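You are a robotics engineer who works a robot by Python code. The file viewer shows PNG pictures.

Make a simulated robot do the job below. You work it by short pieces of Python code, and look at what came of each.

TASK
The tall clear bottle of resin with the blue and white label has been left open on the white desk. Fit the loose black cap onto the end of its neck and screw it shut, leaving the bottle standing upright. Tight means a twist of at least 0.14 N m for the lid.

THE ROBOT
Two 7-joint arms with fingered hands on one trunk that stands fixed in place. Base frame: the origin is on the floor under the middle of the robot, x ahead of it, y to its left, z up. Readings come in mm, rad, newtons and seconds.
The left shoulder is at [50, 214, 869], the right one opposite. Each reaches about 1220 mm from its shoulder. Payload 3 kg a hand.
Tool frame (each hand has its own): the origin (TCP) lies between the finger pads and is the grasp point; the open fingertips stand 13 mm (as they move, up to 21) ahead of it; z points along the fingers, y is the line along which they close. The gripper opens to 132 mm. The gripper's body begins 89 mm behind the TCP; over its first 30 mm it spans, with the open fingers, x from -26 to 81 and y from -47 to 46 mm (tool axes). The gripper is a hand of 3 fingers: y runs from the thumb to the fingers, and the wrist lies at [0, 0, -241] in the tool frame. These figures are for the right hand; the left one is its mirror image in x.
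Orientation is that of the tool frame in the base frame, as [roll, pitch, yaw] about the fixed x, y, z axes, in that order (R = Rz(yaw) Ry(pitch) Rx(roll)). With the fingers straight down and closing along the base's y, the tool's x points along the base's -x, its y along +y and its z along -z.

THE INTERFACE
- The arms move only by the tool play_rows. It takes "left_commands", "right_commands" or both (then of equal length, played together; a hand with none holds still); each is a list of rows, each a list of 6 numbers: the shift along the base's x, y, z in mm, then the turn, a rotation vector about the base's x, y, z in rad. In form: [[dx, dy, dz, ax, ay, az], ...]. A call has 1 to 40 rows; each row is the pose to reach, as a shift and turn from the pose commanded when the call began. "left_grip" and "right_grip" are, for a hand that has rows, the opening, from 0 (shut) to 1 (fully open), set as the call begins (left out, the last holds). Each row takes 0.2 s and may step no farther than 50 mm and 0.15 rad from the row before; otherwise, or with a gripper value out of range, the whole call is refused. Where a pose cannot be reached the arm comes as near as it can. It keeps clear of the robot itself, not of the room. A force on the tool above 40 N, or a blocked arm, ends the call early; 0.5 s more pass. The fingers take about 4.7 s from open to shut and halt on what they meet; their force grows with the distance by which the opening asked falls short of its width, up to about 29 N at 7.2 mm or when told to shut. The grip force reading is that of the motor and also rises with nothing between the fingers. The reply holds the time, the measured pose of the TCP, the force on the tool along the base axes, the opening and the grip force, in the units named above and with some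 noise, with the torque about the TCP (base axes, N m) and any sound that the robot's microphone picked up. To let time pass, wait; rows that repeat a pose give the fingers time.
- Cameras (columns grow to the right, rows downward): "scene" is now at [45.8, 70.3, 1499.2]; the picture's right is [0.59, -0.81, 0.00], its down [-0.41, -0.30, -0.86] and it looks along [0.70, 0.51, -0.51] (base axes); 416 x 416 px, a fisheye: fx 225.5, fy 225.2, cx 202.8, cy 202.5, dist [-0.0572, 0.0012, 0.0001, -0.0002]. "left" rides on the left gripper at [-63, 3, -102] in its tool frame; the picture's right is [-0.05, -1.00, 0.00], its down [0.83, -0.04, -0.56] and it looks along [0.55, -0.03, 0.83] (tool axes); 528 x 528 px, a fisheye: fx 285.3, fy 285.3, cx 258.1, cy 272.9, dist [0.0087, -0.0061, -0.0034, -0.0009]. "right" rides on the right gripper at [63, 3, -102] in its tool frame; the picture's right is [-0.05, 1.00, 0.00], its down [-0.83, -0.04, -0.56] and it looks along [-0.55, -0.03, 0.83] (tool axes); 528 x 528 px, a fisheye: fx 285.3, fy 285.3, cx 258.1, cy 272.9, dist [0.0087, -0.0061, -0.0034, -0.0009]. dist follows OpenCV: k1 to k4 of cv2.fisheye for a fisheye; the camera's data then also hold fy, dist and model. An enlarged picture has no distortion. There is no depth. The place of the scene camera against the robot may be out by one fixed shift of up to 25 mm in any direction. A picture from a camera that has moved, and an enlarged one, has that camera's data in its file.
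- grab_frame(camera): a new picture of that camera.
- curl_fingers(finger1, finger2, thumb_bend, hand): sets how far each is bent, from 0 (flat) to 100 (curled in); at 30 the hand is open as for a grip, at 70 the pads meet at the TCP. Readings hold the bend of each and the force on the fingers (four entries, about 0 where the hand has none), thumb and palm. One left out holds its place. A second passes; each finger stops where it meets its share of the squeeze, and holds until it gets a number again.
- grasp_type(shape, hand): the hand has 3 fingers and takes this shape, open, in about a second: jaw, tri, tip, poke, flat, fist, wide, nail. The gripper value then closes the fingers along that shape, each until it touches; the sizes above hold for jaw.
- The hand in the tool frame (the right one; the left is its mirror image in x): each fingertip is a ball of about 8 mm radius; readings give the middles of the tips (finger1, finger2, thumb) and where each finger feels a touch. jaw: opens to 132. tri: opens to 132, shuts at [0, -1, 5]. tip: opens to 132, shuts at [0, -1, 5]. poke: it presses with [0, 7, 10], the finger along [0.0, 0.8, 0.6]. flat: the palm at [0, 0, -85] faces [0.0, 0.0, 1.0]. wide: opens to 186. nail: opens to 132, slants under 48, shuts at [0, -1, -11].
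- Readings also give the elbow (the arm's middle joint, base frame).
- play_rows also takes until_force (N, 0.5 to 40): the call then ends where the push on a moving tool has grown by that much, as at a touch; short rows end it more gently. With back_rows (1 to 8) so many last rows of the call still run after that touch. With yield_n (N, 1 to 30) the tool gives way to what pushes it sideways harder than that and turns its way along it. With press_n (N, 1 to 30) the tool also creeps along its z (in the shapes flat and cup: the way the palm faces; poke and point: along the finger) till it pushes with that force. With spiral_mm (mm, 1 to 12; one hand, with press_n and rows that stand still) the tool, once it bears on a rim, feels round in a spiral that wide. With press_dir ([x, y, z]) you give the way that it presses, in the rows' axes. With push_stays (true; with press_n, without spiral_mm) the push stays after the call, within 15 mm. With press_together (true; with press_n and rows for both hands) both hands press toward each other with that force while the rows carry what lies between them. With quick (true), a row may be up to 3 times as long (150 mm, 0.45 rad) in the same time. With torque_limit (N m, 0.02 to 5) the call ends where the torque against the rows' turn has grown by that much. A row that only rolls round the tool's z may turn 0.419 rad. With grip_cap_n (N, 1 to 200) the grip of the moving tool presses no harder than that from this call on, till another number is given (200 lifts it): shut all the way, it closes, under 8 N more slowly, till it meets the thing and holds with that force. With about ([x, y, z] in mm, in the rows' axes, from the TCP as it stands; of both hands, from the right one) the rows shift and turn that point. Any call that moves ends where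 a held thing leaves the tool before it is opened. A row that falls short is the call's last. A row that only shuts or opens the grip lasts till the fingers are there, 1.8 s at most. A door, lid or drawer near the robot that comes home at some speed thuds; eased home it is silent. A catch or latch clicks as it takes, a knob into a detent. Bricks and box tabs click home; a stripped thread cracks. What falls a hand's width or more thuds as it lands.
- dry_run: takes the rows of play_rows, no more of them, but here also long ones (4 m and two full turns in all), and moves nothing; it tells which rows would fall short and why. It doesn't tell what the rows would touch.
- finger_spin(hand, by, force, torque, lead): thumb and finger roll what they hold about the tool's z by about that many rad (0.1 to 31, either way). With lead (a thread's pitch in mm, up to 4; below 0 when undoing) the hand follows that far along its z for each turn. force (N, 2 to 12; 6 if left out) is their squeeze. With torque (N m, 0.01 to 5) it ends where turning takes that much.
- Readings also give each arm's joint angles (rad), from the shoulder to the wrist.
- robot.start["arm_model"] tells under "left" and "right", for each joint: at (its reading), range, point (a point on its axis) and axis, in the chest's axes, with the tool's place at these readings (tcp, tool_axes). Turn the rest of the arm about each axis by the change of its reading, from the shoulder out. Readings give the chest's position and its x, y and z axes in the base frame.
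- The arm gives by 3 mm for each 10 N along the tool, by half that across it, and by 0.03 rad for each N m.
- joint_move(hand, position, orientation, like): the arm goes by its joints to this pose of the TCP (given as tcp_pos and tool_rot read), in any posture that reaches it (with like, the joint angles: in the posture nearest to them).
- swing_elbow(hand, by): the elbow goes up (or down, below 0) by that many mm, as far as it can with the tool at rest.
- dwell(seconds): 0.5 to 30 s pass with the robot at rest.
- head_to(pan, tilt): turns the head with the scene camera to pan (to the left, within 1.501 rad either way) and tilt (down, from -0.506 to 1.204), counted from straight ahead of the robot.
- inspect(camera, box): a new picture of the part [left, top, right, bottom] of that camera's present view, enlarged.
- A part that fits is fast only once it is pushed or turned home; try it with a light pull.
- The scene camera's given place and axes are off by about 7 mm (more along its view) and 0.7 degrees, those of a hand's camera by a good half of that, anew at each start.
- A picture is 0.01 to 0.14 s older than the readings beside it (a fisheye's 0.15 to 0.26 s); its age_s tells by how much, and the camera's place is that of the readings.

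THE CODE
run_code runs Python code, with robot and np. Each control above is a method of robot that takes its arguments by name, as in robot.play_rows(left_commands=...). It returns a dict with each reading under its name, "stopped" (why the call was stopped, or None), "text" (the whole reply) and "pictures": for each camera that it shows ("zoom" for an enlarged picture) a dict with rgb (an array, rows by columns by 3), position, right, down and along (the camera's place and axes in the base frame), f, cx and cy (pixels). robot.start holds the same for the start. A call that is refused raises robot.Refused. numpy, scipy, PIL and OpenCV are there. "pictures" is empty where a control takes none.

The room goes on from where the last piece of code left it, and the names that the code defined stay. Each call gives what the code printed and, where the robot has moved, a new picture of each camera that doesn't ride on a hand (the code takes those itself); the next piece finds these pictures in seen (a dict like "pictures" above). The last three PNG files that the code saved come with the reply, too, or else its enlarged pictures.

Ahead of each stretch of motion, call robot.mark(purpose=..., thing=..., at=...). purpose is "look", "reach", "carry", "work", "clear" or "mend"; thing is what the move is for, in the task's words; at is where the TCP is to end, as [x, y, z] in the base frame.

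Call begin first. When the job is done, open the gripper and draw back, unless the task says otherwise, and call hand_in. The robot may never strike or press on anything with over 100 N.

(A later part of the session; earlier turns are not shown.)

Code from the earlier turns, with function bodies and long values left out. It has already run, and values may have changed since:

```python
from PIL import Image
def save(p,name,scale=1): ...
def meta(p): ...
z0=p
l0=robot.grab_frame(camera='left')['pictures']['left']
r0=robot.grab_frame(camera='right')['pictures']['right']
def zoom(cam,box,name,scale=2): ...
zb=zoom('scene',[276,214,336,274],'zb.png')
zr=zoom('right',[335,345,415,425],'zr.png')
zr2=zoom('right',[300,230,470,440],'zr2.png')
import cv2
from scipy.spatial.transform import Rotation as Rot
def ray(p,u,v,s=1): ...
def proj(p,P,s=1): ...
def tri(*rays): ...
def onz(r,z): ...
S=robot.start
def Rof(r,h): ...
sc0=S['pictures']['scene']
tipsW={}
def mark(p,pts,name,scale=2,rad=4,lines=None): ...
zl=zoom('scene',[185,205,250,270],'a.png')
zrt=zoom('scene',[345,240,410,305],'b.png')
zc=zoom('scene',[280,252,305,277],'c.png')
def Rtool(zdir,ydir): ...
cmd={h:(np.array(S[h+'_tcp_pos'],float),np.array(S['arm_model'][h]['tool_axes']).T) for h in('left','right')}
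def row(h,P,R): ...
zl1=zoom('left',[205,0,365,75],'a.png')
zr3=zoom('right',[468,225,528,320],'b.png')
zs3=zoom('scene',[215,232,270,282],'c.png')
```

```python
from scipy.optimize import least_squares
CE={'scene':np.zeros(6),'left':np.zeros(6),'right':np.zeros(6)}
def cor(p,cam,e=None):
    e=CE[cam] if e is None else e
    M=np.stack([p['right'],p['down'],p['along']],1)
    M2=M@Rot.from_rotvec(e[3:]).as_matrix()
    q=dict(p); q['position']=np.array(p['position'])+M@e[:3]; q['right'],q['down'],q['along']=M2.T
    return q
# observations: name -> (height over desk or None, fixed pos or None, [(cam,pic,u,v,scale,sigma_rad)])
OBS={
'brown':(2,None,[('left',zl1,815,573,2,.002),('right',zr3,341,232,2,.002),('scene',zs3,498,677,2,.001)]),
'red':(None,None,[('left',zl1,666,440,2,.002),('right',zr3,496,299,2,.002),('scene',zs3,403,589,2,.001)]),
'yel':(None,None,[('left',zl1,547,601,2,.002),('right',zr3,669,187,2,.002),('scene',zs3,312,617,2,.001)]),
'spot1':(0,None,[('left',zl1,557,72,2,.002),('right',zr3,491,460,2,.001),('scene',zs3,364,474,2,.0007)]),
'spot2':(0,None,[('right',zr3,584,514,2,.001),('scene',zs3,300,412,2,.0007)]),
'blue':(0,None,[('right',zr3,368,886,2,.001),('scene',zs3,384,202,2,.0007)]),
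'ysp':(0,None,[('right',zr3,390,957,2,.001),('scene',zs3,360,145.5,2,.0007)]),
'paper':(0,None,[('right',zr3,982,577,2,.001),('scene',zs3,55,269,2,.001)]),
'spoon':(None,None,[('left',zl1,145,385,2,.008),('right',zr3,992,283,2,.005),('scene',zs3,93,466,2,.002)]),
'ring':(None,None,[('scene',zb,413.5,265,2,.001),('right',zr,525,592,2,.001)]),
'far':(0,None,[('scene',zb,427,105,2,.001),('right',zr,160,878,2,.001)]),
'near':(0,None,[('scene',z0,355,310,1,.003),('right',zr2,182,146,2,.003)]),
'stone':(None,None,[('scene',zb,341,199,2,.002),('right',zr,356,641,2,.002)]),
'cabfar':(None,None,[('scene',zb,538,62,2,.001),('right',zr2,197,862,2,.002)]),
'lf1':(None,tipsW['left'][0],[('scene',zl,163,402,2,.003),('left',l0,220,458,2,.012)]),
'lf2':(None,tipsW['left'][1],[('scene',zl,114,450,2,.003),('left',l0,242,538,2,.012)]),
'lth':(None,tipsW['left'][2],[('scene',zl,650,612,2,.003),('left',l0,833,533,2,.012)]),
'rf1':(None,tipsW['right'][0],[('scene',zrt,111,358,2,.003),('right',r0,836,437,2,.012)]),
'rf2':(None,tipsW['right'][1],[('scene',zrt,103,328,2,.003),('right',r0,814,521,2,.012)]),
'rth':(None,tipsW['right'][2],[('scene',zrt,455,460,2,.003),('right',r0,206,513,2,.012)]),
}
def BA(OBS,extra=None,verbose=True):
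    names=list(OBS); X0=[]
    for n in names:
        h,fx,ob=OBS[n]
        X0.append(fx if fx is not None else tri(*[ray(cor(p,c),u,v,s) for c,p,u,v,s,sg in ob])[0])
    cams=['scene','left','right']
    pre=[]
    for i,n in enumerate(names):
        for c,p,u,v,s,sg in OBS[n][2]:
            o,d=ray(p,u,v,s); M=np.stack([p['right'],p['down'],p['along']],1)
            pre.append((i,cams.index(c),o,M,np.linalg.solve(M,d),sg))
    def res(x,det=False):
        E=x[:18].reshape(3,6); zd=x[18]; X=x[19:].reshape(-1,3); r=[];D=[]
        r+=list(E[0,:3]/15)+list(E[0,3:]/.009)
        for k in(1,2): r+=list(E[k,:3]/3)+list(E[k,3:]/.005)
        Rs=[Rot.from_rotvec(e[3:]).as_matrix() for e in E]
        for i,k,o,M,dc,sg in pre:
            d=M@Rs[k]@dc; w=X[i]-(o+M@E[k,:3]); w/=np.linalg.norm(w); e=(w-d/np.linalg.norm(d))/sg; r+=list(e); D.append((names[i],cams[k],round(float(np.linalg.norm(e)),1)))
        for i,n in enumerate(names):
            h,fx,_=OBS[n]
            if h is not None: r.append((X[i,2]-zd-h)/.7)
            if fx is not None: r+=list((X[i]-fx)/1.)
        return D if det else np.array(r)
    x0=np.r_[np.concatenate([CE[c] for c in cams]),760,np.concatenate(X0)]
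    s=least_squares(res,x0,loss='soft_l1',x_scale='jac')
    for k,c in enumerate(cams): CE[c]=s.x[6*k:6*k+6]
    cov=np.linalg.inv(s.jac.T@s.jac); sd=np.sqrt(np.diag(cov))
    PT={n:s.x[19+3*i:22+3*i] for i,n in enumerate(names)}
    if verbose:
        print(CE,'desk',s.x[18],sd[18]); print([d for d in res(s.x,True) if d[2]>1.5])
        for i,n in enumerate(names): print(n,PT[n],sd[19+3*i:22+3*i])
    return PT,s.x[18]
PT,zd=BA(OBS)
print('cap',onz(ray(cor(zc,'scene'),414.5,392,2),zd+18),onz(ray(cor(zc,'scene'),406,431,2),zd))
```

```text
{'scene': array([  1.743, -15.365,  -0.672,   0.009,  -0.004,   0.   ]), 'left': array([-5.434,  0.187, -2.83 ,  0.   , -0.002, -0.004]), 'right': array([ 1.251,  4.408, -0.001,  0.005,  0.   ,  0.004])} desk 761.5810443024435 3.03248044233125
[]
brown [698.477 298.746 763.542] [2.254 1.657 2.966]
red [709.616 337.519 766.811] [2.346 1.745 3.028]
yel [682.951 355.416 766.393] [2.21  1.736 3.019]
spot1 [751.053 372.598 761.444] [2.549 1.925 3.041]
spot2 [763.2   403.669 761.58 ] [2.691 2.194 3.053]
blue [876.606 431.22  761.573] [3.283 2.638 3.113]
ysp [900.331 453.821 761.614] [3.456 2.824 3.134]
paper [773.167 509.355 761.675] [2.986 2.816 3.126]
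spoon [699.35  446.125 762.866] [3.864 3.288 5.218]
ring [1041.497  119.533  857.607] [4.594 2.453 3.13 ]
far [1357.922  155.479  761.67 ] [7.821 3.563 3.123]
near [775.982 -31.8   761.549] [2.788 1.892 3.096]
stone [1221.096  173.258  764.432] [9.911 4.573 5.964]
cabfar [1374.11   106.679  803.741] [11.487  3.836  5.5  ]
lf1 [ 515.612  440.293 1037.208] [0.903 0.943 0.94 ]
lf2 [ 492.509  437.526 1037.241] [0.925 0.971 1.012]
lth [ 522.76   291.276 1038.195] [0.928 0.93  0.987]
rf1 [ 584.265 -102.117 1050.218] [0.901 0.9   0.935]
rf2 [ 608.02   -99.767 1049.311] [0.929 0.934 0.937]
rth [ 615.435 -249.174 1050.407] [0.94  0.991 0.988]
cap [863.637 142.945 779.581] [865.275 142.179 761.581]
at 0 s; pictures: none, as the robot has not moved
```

```python
def circ(c,r,n=60,R=np.eye(3)):
    t=np.linspace(0,2*np.pi,n); return np.array(c)+(np.stack([r*np.cos(t),r*np.sin(t),0*t],1))@R.T
B=PT['ring'].copy(); C=np.array([864.5,142.5,zd])
L=[circ([B[0],B[1],z],r) for z,r in[(zd+2,25),(zd+15,25),(zd+66,25),(B[2],16),(B[2]+22,12.5)]]
mark(cor(zr,'right'),None,'a.png',2,lines=L)
zb2=zoom('scene',[296,226,322,252],'b.png')
mark(cor(zb2,'scene'),None,'b.png',3,lines=L)
mark(cor(zc,'scene'),None,'c.png',3,lines=[circ(C,16),circ(C+[0,0,18],16)])
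AM=S['arm_model']; CH=np.array(S['chest position'])
def fk(h,q,full=False):
    m=AM[h]; R=np.eye(3); t=np.zeros(3); pts=[]
    for i in range(7):
        p=np.array(m['point'][i]); pts.append(R@p+t+CH)
        Ri=Rot.from_rotvec(np.array(m['axis'][i])*(q[i]-m['at'][i])).as_matrix()
        t=R@(p-Ri@p)+t; R=R@Ri
    P=R@np.array(m['tcp'])+t+CH; Rt=R@np.array(m['tool_axes']).T
    return (P,Rt,np.array(pts)) if full else (P,Rt)
def ik(h,P,R,q0,w=1.0):
    rg=np.array(AM[h]['range']); q0=np.clip(q0,rg[:,0]+1e-3,rg[:,1]-1e-3); g=np.array([1,3,2,4,1,3,.3])
    def f(q):
        p,r=fk(h,q); return np.r_[p-P,300*Rot.from_matrix(r@R.T).as_rotvec(),w*g*(q-q0)]
    s=least_squares(f,q0,bounds=(rg[:,0],rg[:,1])); e=f(s.x)
    return s.x,round(float(np.linalg.norm(e[:3])),1),round(float(np.linalg.norm(e[3:6])/300),3)
def Rside(az,pitch,up=True):
    a,p=np.radians([az,pitch]); s=1 if up else -1
    return Rtool([np.cos(a)*np.cos(p),np.sin(a)*np.cos(p),-np.sin(p)],[s*np.sin(a),-s*np.cos(a),0])
for z in (775,800,830,860,900):
    P=[864.5,142.5,z]; print(P,ik('left',P,cmd['left'][1],S['left_joint angles']),robot.dry_run(left_commands=[row('left',P,cmd['left'][1])])['text'].split('\n')[0])
for up in(True,False):
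  for pitch in (0,10,20,30):
    P=[1041,120,805]; q0=np.array(S['right_joint angles']); q0[6]=1.55 if up else -1.55; q0[5]=0
    R=Rside(18.6,pitch,up); o=ik('right',P,R,q0)
    print(up,pitch,o,fk('right',o[0],True)[2][[3,5]].round(0).tolist(),robot.dry_run(right_commands=[row('right',P,R)])['text'].split('\n')[0])
```

```text
b.png 6.88 times; it has an f, cx and cy of its own {'f': 1551.8, 'cx': -611.0, 'cy': -76.3} (416, 416, 3)
[864.5, 142.5, 775] (array([-0.074,  0.437, -0.006,  0.011,  0.003,  0.531,  1.789]), 75.9, 0.194) left hand would fall short: row 1 (row 1: the arm can't take that pose from this posture; short by 9.0 mm and 0.0 rad; no clear posture reaches the last pose from here; it does with the tool turned by [-0.262, -0.035, 0.0] rad about the base axes)
[864.5, 142.5, 800] (array([-0.074,  0.426, -0.006,  0.011,  0.004,  0.543,  1.789]), 74.0, 0.191) left hand would fall short: row 1 (row 1: the arm can't take that pose from this posture; short by 12.0 mm and 0.0 rad; no clear posture reaches the last pose from here; it does with the tool turned by [-0.262, -0.035, 0.0] rad about the base axes)
[864.5, 142.5, 830] (array([-0.075,  0.413, -0.006,  0.011,  0.004,  0.557,  1.789]), 72.4, 0.189) left hand would fall short: row 1 (row 1: the arm can't take that pose from this posture; short by 19.0 mm and 0.0 rad; no clear posture reaches the last pose from here; it does with the tool turned by [-0.262, -0.035, 0.0] rad about the base axes)
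[864.5, 142.5, 860] (array([-0.075,  0.399, -0.006,  0.011,  0.005,  0.571,  1.789]), 71.6, 0.188) left hand would fall short: row 1 (row 1: joint 6 at its end (1 is at the shoulder); short by 25.0 mm and 0.0 rad; no clear posture reaches the last pose from here; it does with the tool turned by [0.209, -0.157, 0.0] rad about the base axes)
[864.5, 142.5, 900] (array([-0.075,  0.382, -0.006,  0.011,  0.005,  0.588,  1.789]), 71.8, 0.19) left hand would fall short: row 1 (row 1: joint 6 at its end (1 is at the shoulder); short by 38.0 mm and 0.0 rad; no clear posture reaches the last pose from here; it does with the tool turned by [0.209, -0.157, 0.0] rad about the base axes)
True 0 (array([-0.375,  0.538,  0.025, -0.02 ,  0.002,  0.042,  1.571]), 127.1, 0.086) [[460.0, -76.0, 959.0], [700.0, 5.0, 868.0]] every row is in reach
True 10 (array([-0.375,  0.526,  0.025, -0.02 ,  0.001,  0.094,  1.571]), 121.9, 0.033) [[465.0, -74.0, 973.0], [707.0, 8.0, 892.0]] every row is in reach
True 20 (array([-0.374,  0.514,  0.025, -0.02 ,  0.   ,  0.147,  1.569]), 121.3, 0.019) [[469.0, -73.0, 988.0], [714.0, 10.0, 916.0]] every row is in reach
True 30 (array([-0.374,  0.502,  0.025, -0.02 , -0.001,  0.199,  1.569]), 125.3, 0.072) [[472.0, -71.0, 1002.0], [720.0, 12.0, 940.0]] every row is in reach
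False 0 (array([-0.376,  0.538,  0.025, -0.02 ,  0.002,  0.042, -1.57 ]), 127.1, 0.086) [[460.0, -76.0, 959.0], [700.0, 5.0, 869.0]] every row is in reach
False 10 (array([-0.375,  0.526,  0.025, -0.02 ,  0.   ,  0.094, -1.571]), 121.9, 0.033) [[465.0, -74.0, 973.0], [707.0, 8.0, 892.0]] every row is in reach
False 20 (array([-0.374,  0.514,  0.025, -0.02 , -0.   ,  0.147, -1.572]), 121.3, 0.019) [[469.0, -73.0, 988.0], [714.0, 10.0, 916.0]] every row is in reach
False 30 (array([-0.374,  0.502,  0.025, -0.02 , -0.002,  0.199, -1.572]), 125.3, 0.072) [[472.0, -71.0, 1002.0], [720.0, 12.0, 940.0]] every row is in reach
at 0 s; pictures: scene, a.png, b.png, c.png
```

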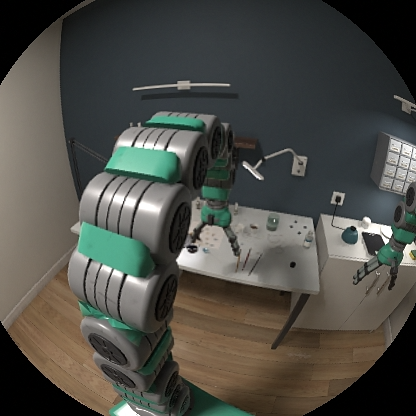

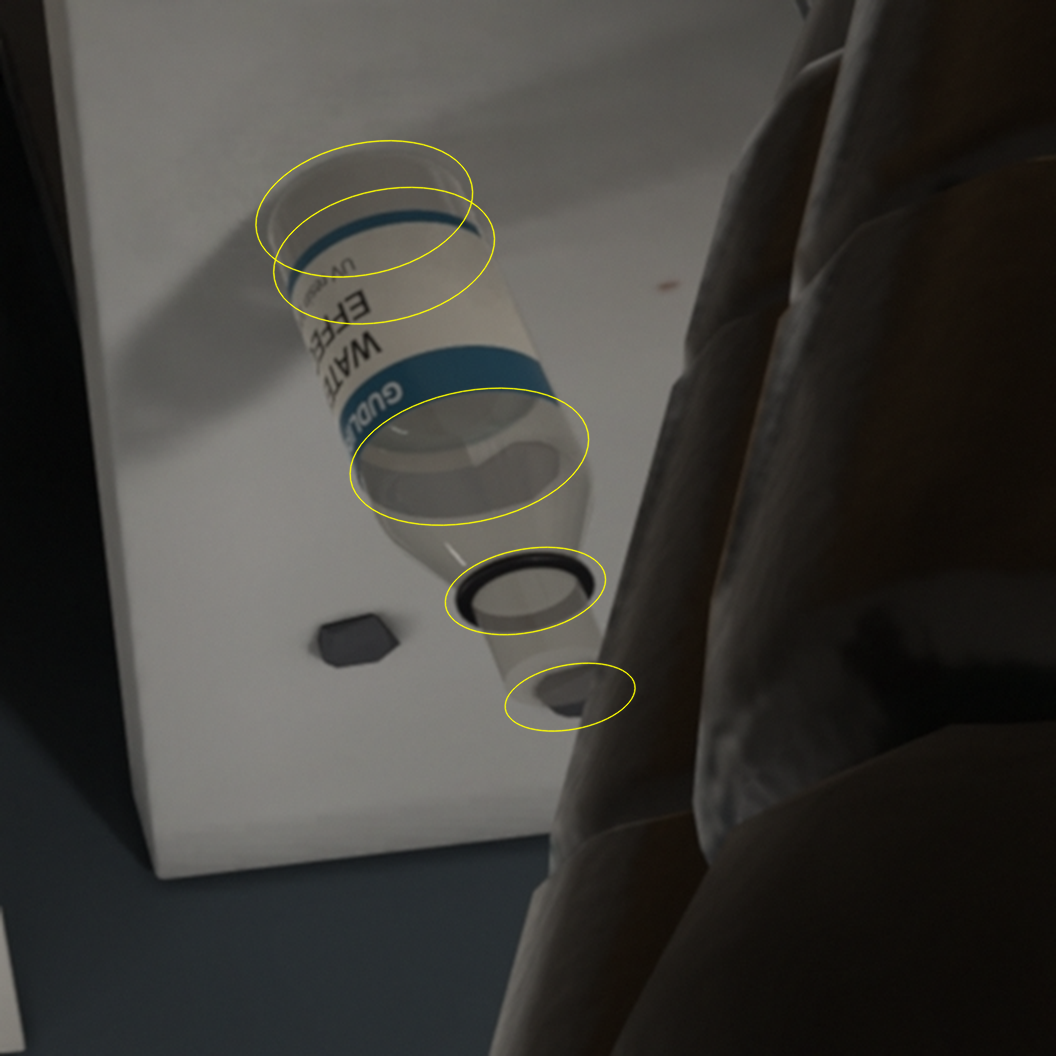

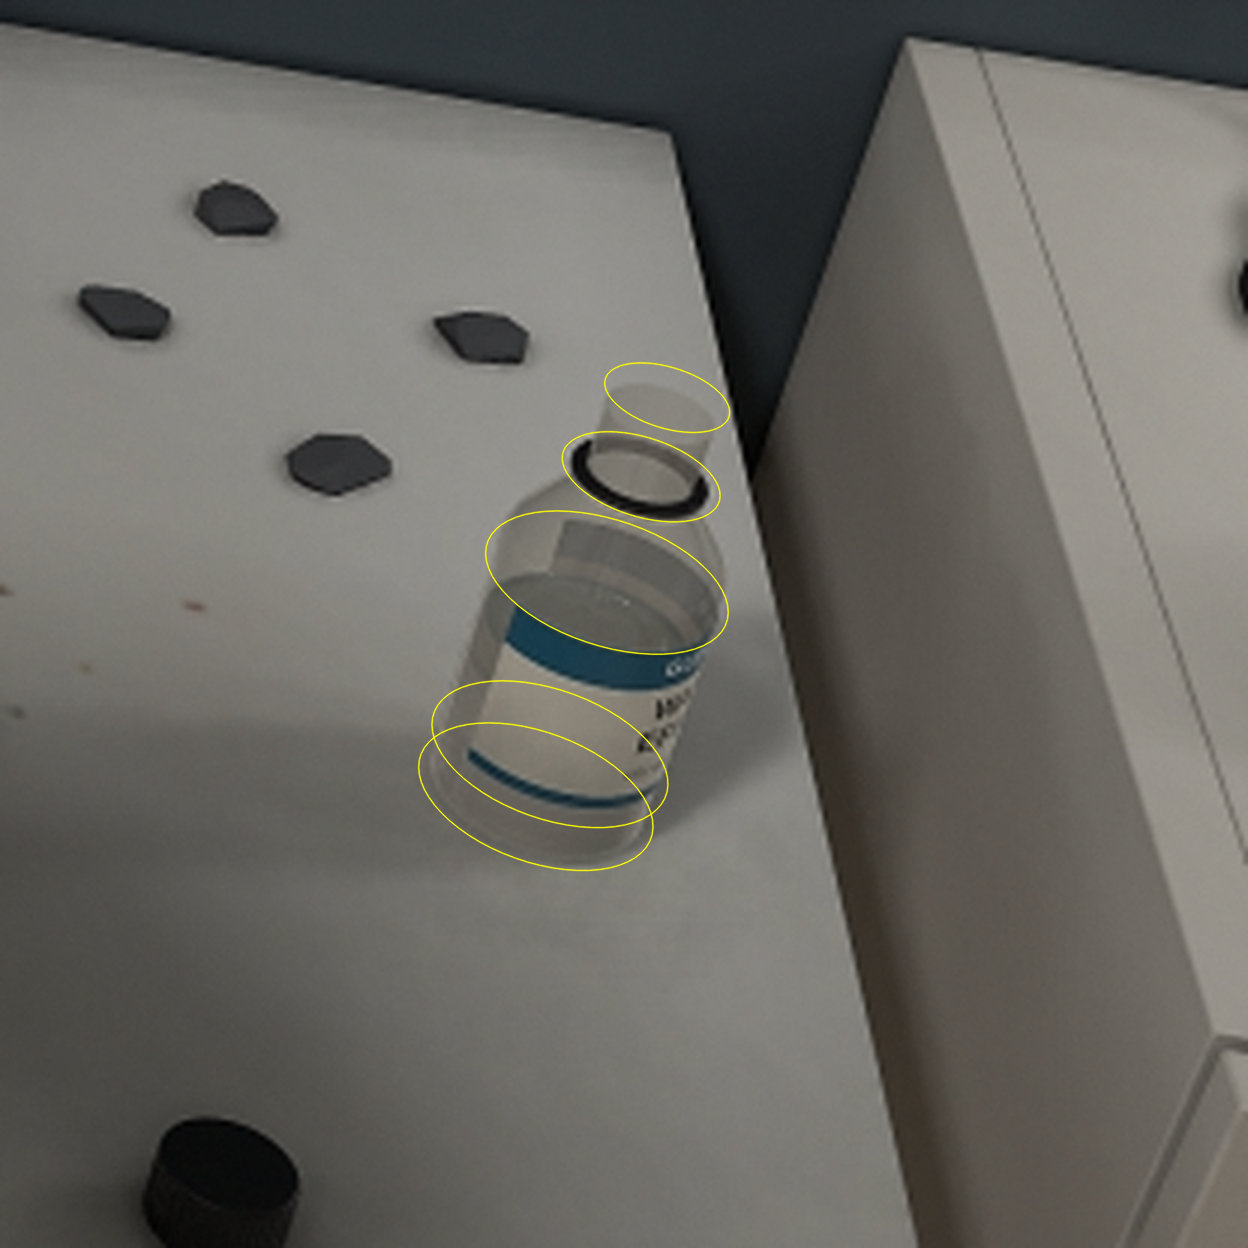

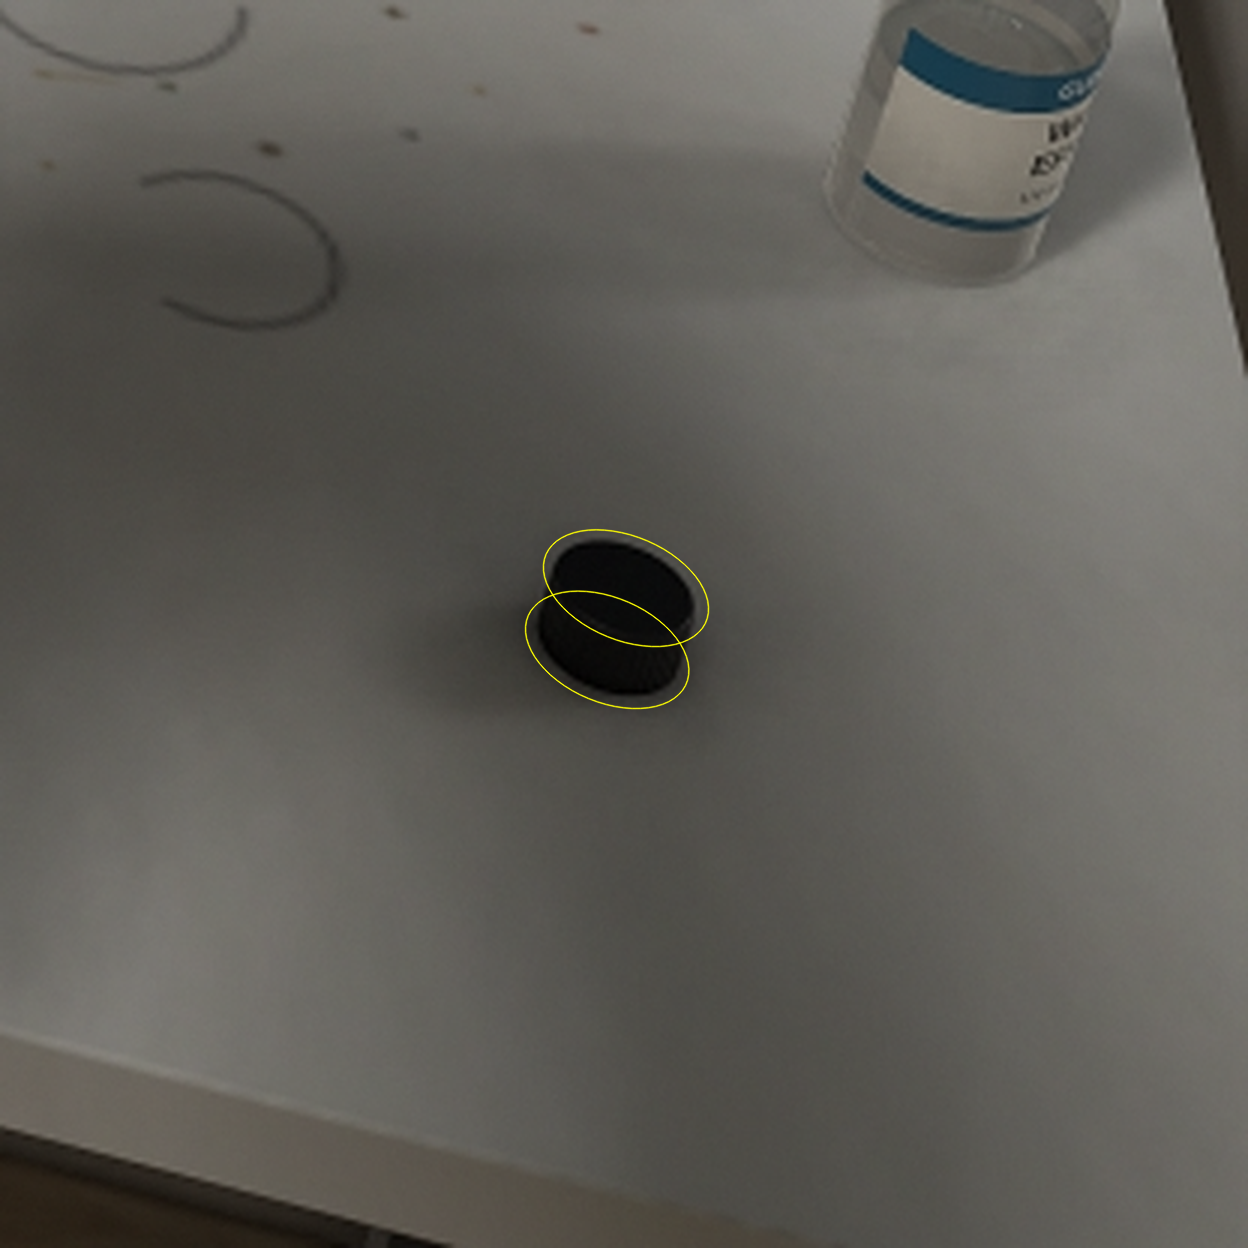

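```python
def Rz(a): return Rot.from_rotvec([0,0,a]).as_matrix()
azL=np.arctan2(142.5-214,864.5-50)
def Rcap(tilt):
    t=np.radians(tilt); return Rz(azL)@Rtool([np.sin(t),0,-np.cos(t)],[0,1,0])
def dry(h,poses):
    return robot.dry_run(**{h+'_commands':[row(h,P,R) for P,R in poses]})['text'].split('\n')[0]
for tilt in (2,3,4,5,6):
    for P in ([864.5,142.5,781],[874,142,781],[860,143,810],[850,144,840]):
        print(tilt,P,dry('left',[(P,Rcap(tilt))])[:130])
for pitch in (10,15):
    print(dry('right',[([780,20,880],Rside(18.6,pitch)),([1041,120,806],Rside(18.6,pitch)),([1061,127,826],Rside(18.6,pitch)),([785,140,806],Rside(26,pitch))]))
for x in (785,800,815):
  for z in (885,915):
    print(x,z,dry('left',[([x,140,z],Rz(a)@Rcap(4)) for a in np.arange(1.35,-4.5,-0.45)])[:200])
zw=zoom('scene',[365,190,415,290],'a.png')
```

```text
2 [864.5, 142.5, 781] every row is in reach
2 [874, 142, 781] left hand would fall short: row 1 (row 1: the arm can't take that pose from this posture; short by 9.0 mm and 0.0 rad; no clear po
2 [860, 143, 810] every row is in reach
2 [850, 144, 840] every row is in reach
3 [864.5, 142.5, 781] every row is in reach
3 [874, 142, 781] every row is in reach
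3 [860, 143, 810] every row is in reach
3 [850, 144, 840] every row is in reach
4 [864.5, 142.5, 781] every row is in reach
4 [874, 142, 781] every row is in reach
4 [860, 143, 810] every row is in reach
4 [850, 144, 840] every row is in reach
5 [864.5, 142.5, 781] every row is in reach
5 [874, 142, 781] every row is in reach
5 [860, 143, 810] every row is in reach
5 [850, 144, 840] every row is in reach
6 [864.5, 142.5, 781] every row is in reach
6 [874, 142, 781] every row is in reach
6 [860, 143, 810] every row is in reach
6 [850, 144, 840] every row is in reach
every row is in reach
every row is in reach
785 885 left hand would fall short: row 11, 12, 13 (row 11: joint 6, 7 at its end (1 is at the shoulder); short by 0.0 mm and 1.484 rad; another posture of the arm reaches the last pose)
785 915 left hand would fall short: row 11, 12, 13 (row 11: joint 6, 7 at its end (1 is at the shoulder); short by 1.0 mm and 1.484 rad; another posture of the arm reaches the last pose)
800 885 left hand would fall short: row 11, 12, 13 (row 11: joint 6, 7 at its end (1 is at the shoulder); short by 3.0 mm and 1.501 rad; another posture of the arm reaches the last pose)
800 915 left hand would fall short: row 11, 12, 13 (row 11: joint 6, 7 at its end (1 is at the shoulder); short by 2.0 mm and 1.518 rad; another posture of the arm reaches the last pose)
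815 885 left hand would fall short: row 11, 12, 13 (row 11: joint 6, 7 at its end (1 is at the shoulder); short by 2.0 mm and 1.553 rad; another posture of the arm reaches the last pose)
815 915 left hand would fall short: row 10, 11, 12, 13 (row 10: joint 6 at its end (1 is at the shoulder); short by 2.0 mm and 0.14 rad; another posture of the arm reaches the last pose)
a.png 2.16 times; it has an f, cx and cy of its own {'f': 486.0, 'cx': -446.7, 'cy': 51.9} (416, 416, 3)
at 0 s; pictures: scene, a.png
```

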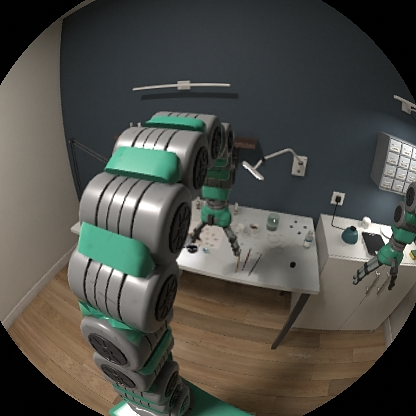

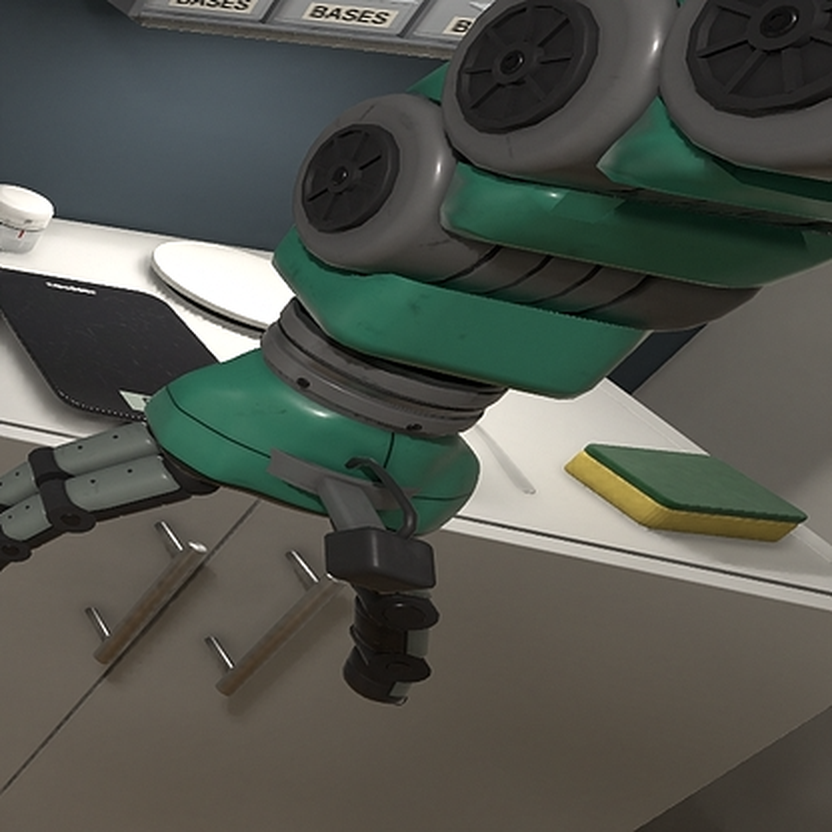

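```python
def camM(p): return np.stack([p['right'],p['down'],p['along']],1)
def ortho(M): return Rot.from_matrix(M).as_matrix()
CT={}
for h,p in(('left',l0),('right',r0)):
    Rt=ortho(np.array(AM[h]['tool_axes']).T); Pt=(np.array(AM[h]['tcp'])+[0,0,954]+np.array(S[h+'_tcp_pos']))/2
    CT[h]=(Rt.T@(p['position']-Pt),Rt.T@ortho(camM(p))); cmd[h]=(Pt,Rt); print(h,CT[h][0])
def toolpose(h,p):
    R=ortho(camM(p))@CT[h][1].T; return p['position']-R@CT[h][0],R
def ease(n,a=0.2):
    t=(np.arange(n)+.5)/n; v=np.minimum(1,np.minimum(t,1-t)/a); return np.cumsum(v)/v.sum()
def slerp(R0,R1,s): return Rot.from_rotvec(s*Rot.from_matrix(R1@R0.T).as_rotvec()).as_matrix()@R0
def line(h,P,R,n,a=.3):
    P0,R0=cmd[h]; return [(P0+s*(np.array(P)-P0),slerp(R0,R,s)) for s in ease(n,a)]
def bez(pts,s):
    pts=[np.array(p,float) for p in pts]
    while len(pts)>1: pts=[a+(b-a)*s for a,b in zip(pts,pts[1:])]
    return pts[0]
def show(r,hs=('left','right')):
    print('t',r['time_s'],'stopped',r['stopped'])
    for h in hs:
        print(h,{k[len(h)+1:]:v for k,v in r.items() if k.startswith(h+'_')})
    print({k:v for k,v in r.items() if not k.startswith(('left_','right_','chest','head')) and k not in('text','pictures','stopped','time_s')})
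def steps(h,poses):
    pp=[cmd[h]]+list(poses)
    return max(np.linalg.norm(np.array(b[0])-a[0]) for a,b in zip(pp,pp[1:])),max(Rot.from_matrix(b[1]@a[1].T).magnitude() for a,b in zip(pp,pp[1:]))
def rows(h,poses):
    out=[];prev=np.zeros(3)
    for P,R in poses:
        r=np.array(row(h,P,R)); v=r[3:]; n=np.linalg.norm(v)
        if n>1e-6:
            v2=v*(n-2*np.pi)/n
            if np.linalg.norm(v2-prev)<np.linalg.norm(v-prev): r[3:]=v2
        prev=r[3:]; out.append([float(x) for x in r])
    return out
LOG=[]
def play(left=None,right=None,**kw):
    a={}
    if left: a['left_commands']=rows('left',left)
    if right: a['right_commands']=rows('right',right)
    r=robot.play_rows(**a,**kw); LOG.append(r)
    for h,ps in(('left',left),('right',right)):
        if ps:
            if r['stopped'] is None and 'press_n' not in kw: cmd[h]=(np.array(ps[-1][0],float),ps[-1][1])
            else: cmd[h]=(np.array(r[h+'_tcp_pos'],float),ps[-1][1]); print('resync',h)
    return r
n=32; Pl,Rl=cmd['left']; Pr,Rr=cmd['right']
Lp=[(bez([Pl,[790,160,980],[855,143.5,835]],s),slerp(Rl,Rcap(3),s)) for s in ease(n,.25)]
Rp=[(bez([Pr,[700,-100,960],[750,22,835]],s),Rside(7.46+(18.6-7.46)*s,90-78*s,False)@Rz(np.pi*s)) for s in ease(n,.2)]
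print(steps('left',Lp),steps('right',Rp), np.linalg.norm(np.diff(np.array(rows('right',Rp))[:,3:],axis=0),axis=1).max())
d=robot.dry_run(left_commands=rows('left',Lp),right_commands=rows('right',Rp)); print(d['text'])
if d['text'].startswith('every row'):
    robot.mark(purpose='reach',thing='the loose black cap',at=[855,143.5,835])
    r=play(Lp,Rp,left_grip=0.34,right_grip=0.65); show(r); print(r['pictures'].keys())
    l1=robot.grab_frame(camera='left')['pictures']['left']; r1=robot.grab_frame(camera='right')['pictures']['right']
    save(l1,'a.png',2); save(r1,'b.png',2)
```

```text
left [ -62.359    2.787 -101.938]
right [  62.84     2.028 -102.487]
(np.float64(25.15593576596996), 0.009323830508571284) (np.float64(13.782907756495113), 0.1311765375492851) 0.15186202983737787
every row is in reach
left fingertips at the last pose, as now bent (base frame): [[874.0, 216.0, 831.0], [850.0, 218.0, 829.0], [849.0, 69.0, 831.0]]
right fingertips at the last pose, as now bent (base frame): [[780.0, -46.0, 846.0], [776.0, -47.0, 823.0], [730.0, 94.0, 834.0]]
t 6.9 stopped None
left {'tcp_pos': [854.4, 144.4, 834.0], 'tool_rot': [3.141, 0.05, 3.059], 'wrist_force': [0.1, 0.6, -0.4], 'wrist_torque': [-0.02, 0.01, 0.01], 'grip_width': 44.0, 'grasp_force': 0.1, 'shape': 'jaw', 'bend': [56.0, 56.0, 57.0], 'finger forces': [0.0, 0.1, 0.0, 0.0, 0.0, 0.0], 'fingertips': [[-11.8, 30.2, 4.7], [11.7, 30.7, 5.1], [0.3, -32.0, 5.1]], 'joint angles': [0.075, 0.478, -0.108, -0.019, 0.026, 0.578, 1.632], 'elbow': [593.7, 182.9, 1134.1]}
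right {'tcp_pos': [749.9, 22.1, 835.0], 'tool_rot': [-3.12, -1.36, 0.306], 'wrist_force': [0.1, -0.1, 0.7], 'wrist_torque': [-0.03, -0.01, 0.01], 'grip_width': 83.9, 'grasp_force': 0.2, 'shape': 'jaw', 'bend': [44.0, 44.0, 45.0], 'finger forces': [0.0, 0.0, 0.0, 0.0, 0.1, 0.1], 'fingertips': [[11.9, 51.2, 6.0], [-11.3, 51.1, 6.2], [-1.0, -51.9, 4.2]], 'joint angles': [-0.449, 0.293, 0.527, 0.564, -0.529, -0.405, 0.911], 'elbow': [445.9, -222.8, 1089.5]}
{"left joints allow a turn about the tool's z of": [4.538, -1.396], "right joints allow a turn about the tool's z of": [2.094, -5.236]}
dict_keys([])
at 7 s; pictures: scene, a.png, b.png
```

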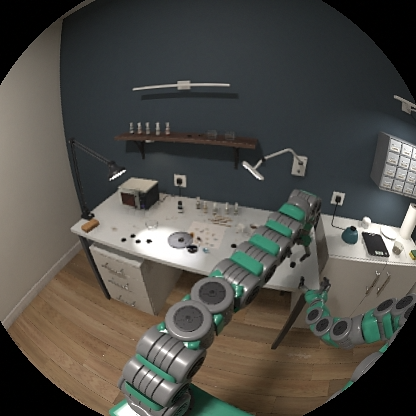

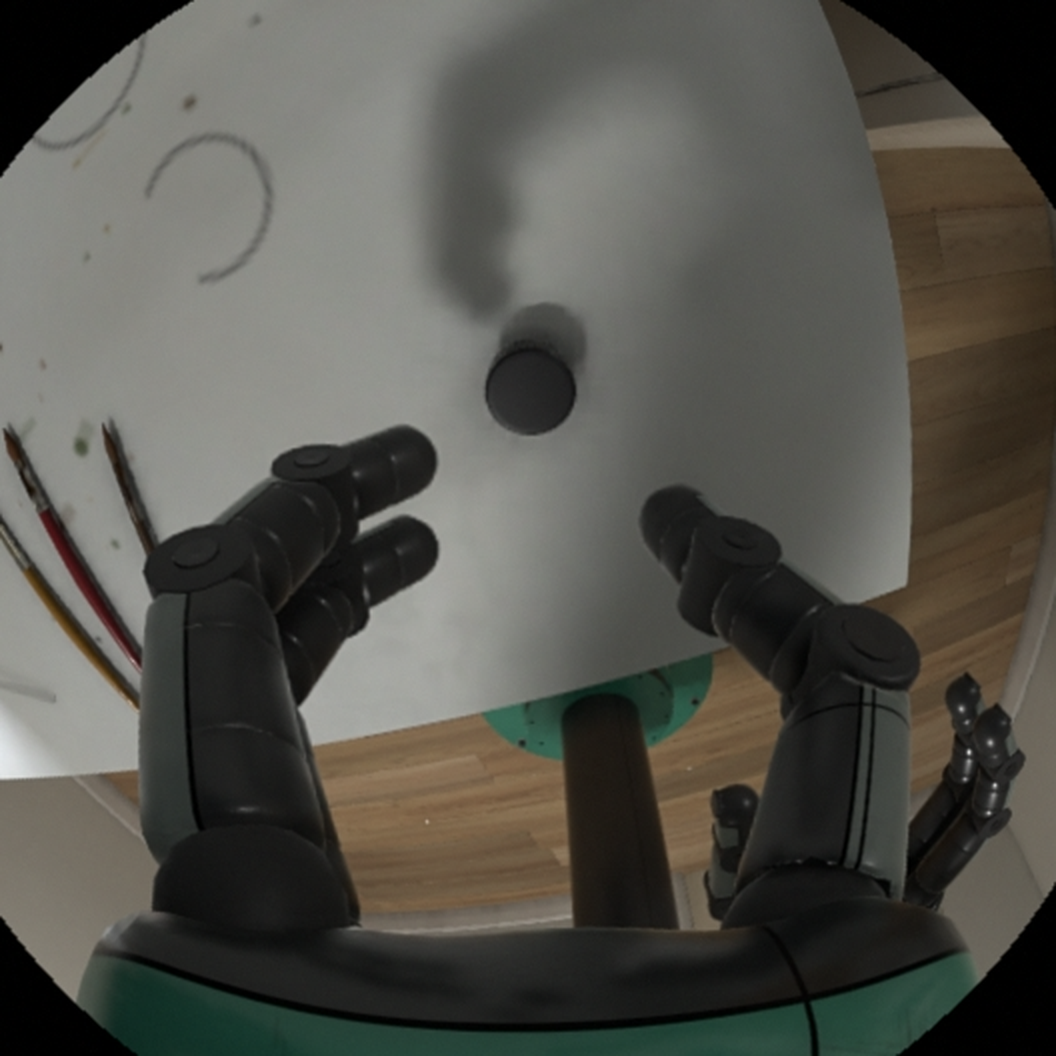

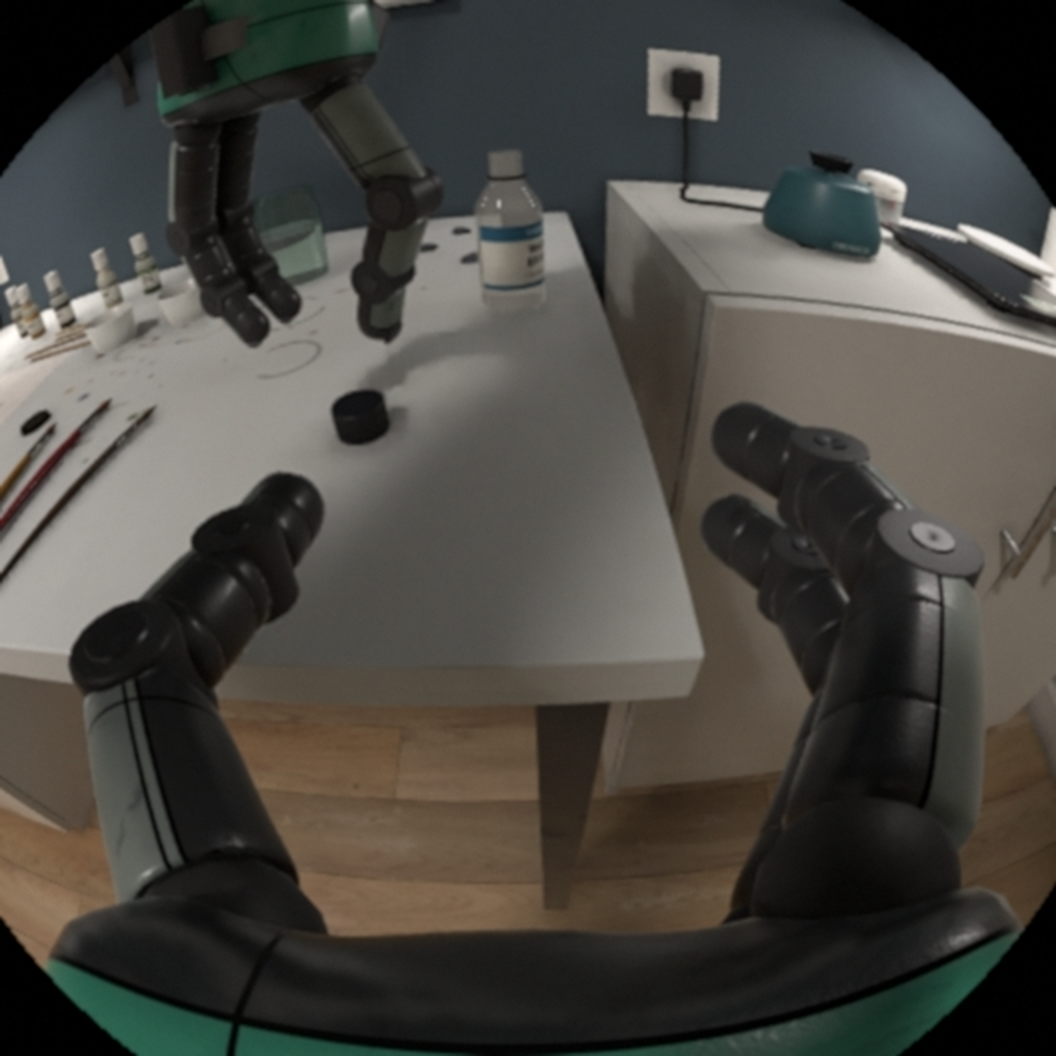

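```python
def zoomg(cam,box,name,scale=2,gamma=0.6):
    p=robot.inspect(camera=cam,box=[int(b) for b in box])['pictures']['zoom']
    p=dict(p); p['raw']=p['rgb']; p['rgb']=(255*(np.asarray(p['rgb'])/255.)**gamma).astype(np.uint8); save(p,name,scale); return p
st1=r
la=zoomg('left',[175,140,365,310],'a.png')
ra=zoomg('right',[100,110,230,240],'b.png')
rb=zoomg('right',[205,65,305,165],'c.png')
print(toolpose('left',la),toolpose('right',ra),cmd)
```

```text
(array([856.003, 143.483, 834.274]), array([[-0.995,  0.083,  0.048],
       [ 0.083,  0.997, -0.002],
       [-0.048,  0.002, -0.999]])) (array([749.894,  20.174, 836.578]), array([[ 0.201,  0.322,  0.925],
       [ 0.063, -0.947,  0.316],
       [ 0.978, -0.006, -0.211]])) {'left': (array([855. , 143.5, 835. ]), array([[-0.995,  0.087,  0.052],
       [ 0.087,  0.996, -0.005],
       [-0.052,  0.   , -0.999]])), 'right': (array([750.,  22., 835.]), array([[ 0.197,  0.319,  0.927],
       [ 0.066, -0.948,  0.312],
       [ 0.978,  0.   , -0.208]]))}
at 7 s; pictures: a.png, b.png, c.png
```

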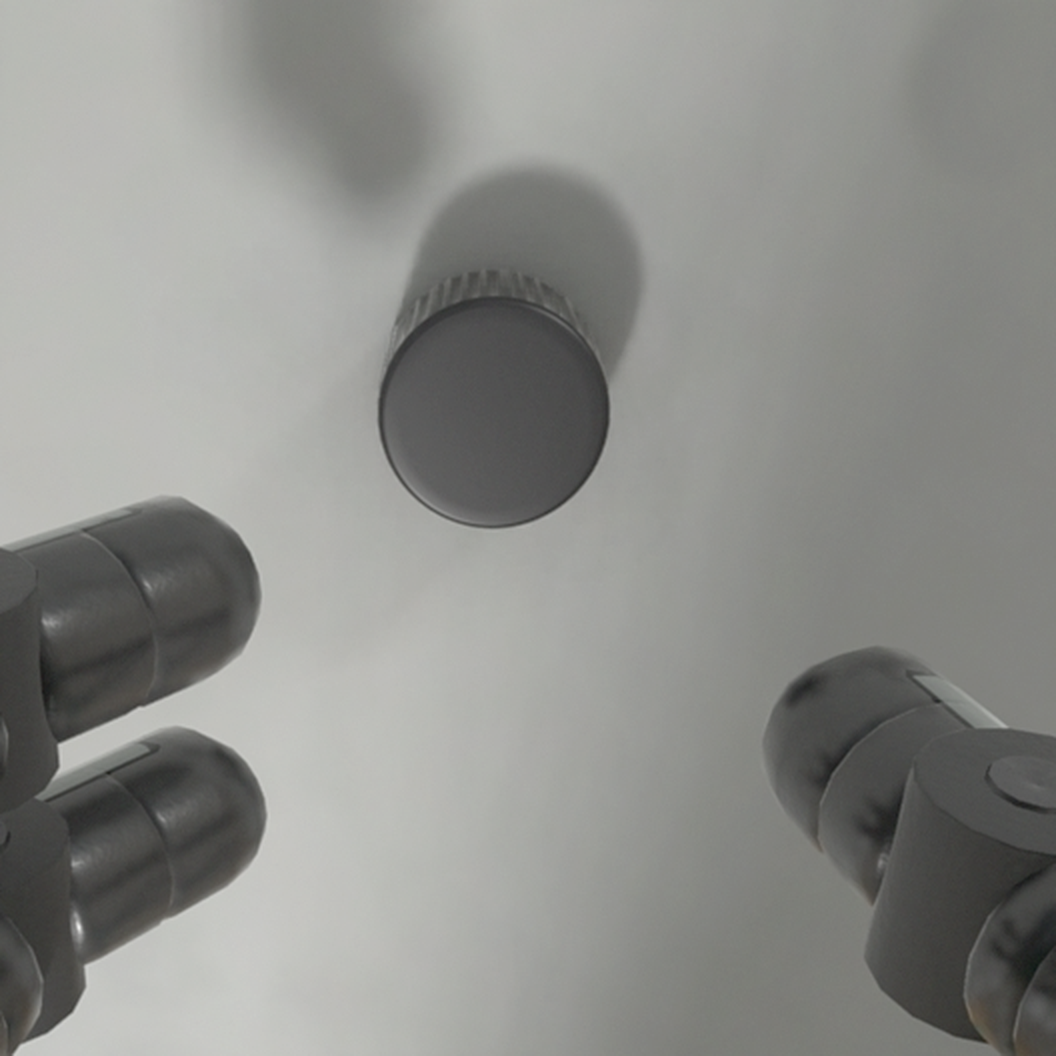

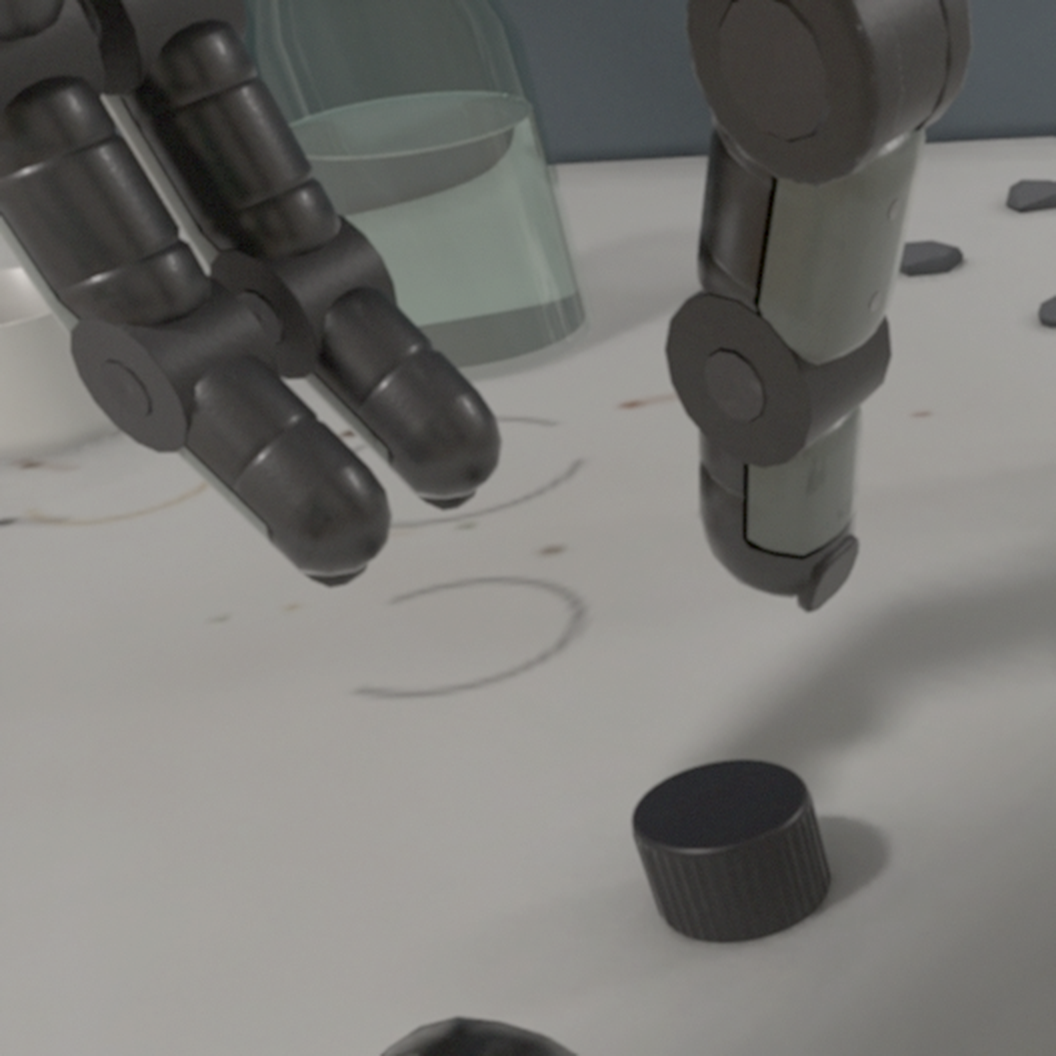

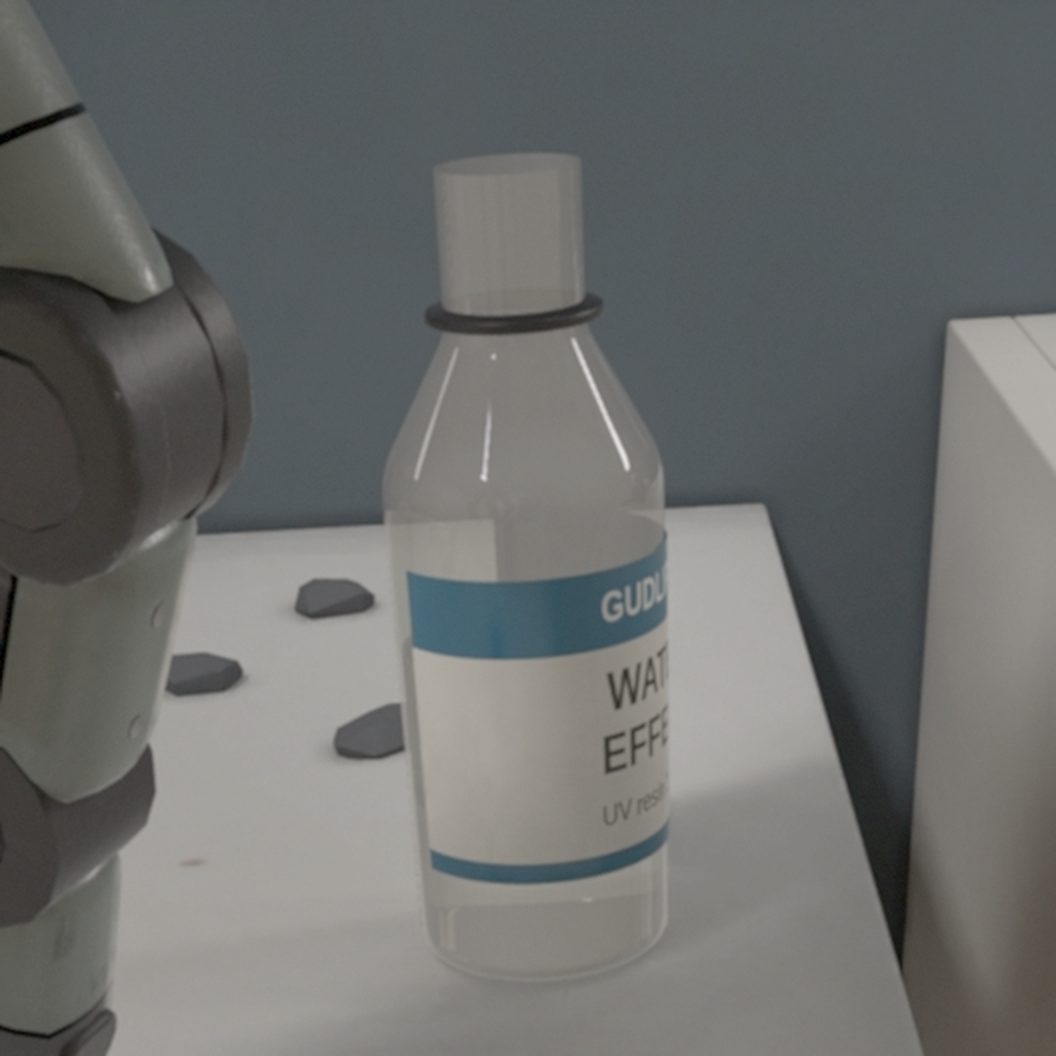

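```python
Pl1=(np.array(st1['left_tcp_pos'])+toolpose('left',la)[0]+cmd['left'][0])/3; Rl1=toolpose('left',la)[1]
Pr1=(np.array(st1['right_tcp_pos'])+toolpose('right',ra)[0]+cmd['right'][0])/3; Rr1=toolpose('right',ra)[1]
tl=Pl1+np.array([[-11.8,30.4,5],[11.8,30.4,5],[0,-31.8,4.4]])@Rl1.T
tr=Pr1+np.array([[11.8,50.8,5.2],[-11.8,50.8,5.2],[0,-52,4.2]])@Rr1.T
OBS.update({
'lf1b':(None,tl[0],[('left',la,171,585,2,.004),('right',ra,440,440,2,.003)]),
'lf2b':(None,tl[1],[('left',la,182,812,2,.004),('right',ra,325,513,2,.003)]),
'lthb':(None,tl[2],[('left',la,865,748,2,.004),('right',ra,779,517,2,.003)]),
'rf1b':(None,tr[0],[('right',r1,745,436,2,.006),('left',l1,993,731,2,.008)]),
'rf2b':(None,tr[1],[('right',r1,732,525,2,.006),('left',l1,964,698,2,.008)]),
'rthb':(None,tr[2],[('right',r1,286,510,2,.006),('left',l1,736,806,2,.008)]),
'captop':(None,None,[('left',la,494,411,2,.002),('right',ra,720,806,2,.002),('scene',zc,414.5,392,2,.001)]),
'necktop':(None,None,[('right',rb,507,164,2,.002),('scene',zb2,662,412,3,.001)]),
'spotb':(0,None,[('left',l1,189,102,2,.003),('right',ra,552,550,2,.002),('scene',zc,180,99,2,.001)]),
'spotr':(0,None,[('right',rb,192,862,2,.002),('right',zr,668,286,2,.002),('scene',zc,393,19,2,.001)]),
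})
OBS['ring'][2].append(('right',rb,514,311,2,.002))
OBS['far'][2].append(('right',rb,764,504,2,.002))
OBS['cabfar'][2].append(('right',rb,948,320,2,.002))
OBS['near'][2].extend([('right',r1,702,656,2,.004),('left',l1,906,585,2,.004)])
PT,zd=BA(OBS)
C=PT['captop']; B=PT['ring']
mark(cor(la,'left'),tl,'a.png',2,lines=[circ(C,13.8),circ([C[0],C[1],zd],13.8)])
mark(cor(ra,'right'),tl,'b.png',2,lines=[circ(C,13.8),circ([C[0],C[1],zd],13.8)])
mark(cor(rb,'right'),None,'c.png',2,lines=[circ([B[0],B[1],z],r) for z,r in[(zd+2,23),(zd+45,23),(zd+72,23),(B[2],13.8),(PT['necktop'][2],11.2)]])
```

```text
{'scene': array([  4.879, -15.349,  -2.93 ,   0.01 ,  -0.009,   0.001]), 'left': array([-5.93 ,  1.121, -3.404,  0.001, -0.003, -0.009]), 'right': array([1.033, 4.663, 2.421, 0.005, 0.003, 0.004])} desk 759.3020364940674 1.1449564954135365
[]
brown [699.154 300.463 761.386] [1.229 1.174 1.272]
red [710.14  339.436 765.009] [1.377 1.233 1.797]
yel [683.293 357.339 764.631] [1.308 1.254 1.833]
spot1 [751.91  375.003 759.268] [1.31  1.29  1.254]
spot2 [764.12  406.369 759.357] [1.46  1.518 1.287]
blue [877.89  434.429 759.284] [1.803 1.722 1.301]
ysp [901.686 457.234 759.313] [1.912 1.828 1.308]
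paper [774.025 512.759 759.426] [1.719 2.036 1.332]
spoon [699.771 448.718 760.913] [3.314 2.976 4.462]
ring [1044.335  121.698  854.681] [2.546 1.25  1.2  ]
far [1360.042  158.448  759.16 ] [4.071 1.724 1.337]
near [777.685 -30.453 758.798] [1.096 0.734 1.192]
stone [1225.253  176.861  760.641] [8.468 3.701 5.063]
cabfar [1382.735  111.306  797.937] [6.953 1.954 2.469]
lf1 [ 515.351  440.517 1037.395] [0.935 0.892 0.955]
lf2 [ 492.243  437.713 1037.457] [0.895 0.884 0.929]
lth [ 522.631  291.301 1038.217] [0.934 0.895 0.961]
rf1 [ 584.5   -102.343 1050.159] [0.88  0.904 0.927]
rf2 [ 608.141  -99.958 1049.248] [0.893 0.884 0.927]
rth [ 615.581 -248.87  1050.314] [0.898 0.888 0.941]
lf1b [869.22  173.41  829.499] [0.665 0.64  0.805]
lf2b [845.978 175.469 828.56 ] [0.654 0.654 0.724]
lthb [852.33  111.99  829.814] [0.672 0.632 0.669]
rf1b [773.581 -24.529 846.131] [0.859 0.718 0.803]
rf2b [769.196 -26.017 823.512] [0.935 0.732 1.042]
rthb [737.394  72.104 834.803] [0.815 0.79  0.779]
captop [868.519 144.875 775.298] [0.626 0.587 0.807]
necktop [1046.165  121.596  871.955] [3.19  1.276 1.187]
spotb [978.962 255.007 759.497] [1.432 1.365 1.196]
spotr [1068.438  206.289  759.446] [2.483 1.52  1.284]
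at 7 s; pictures: a.png, b.png, c.png
```

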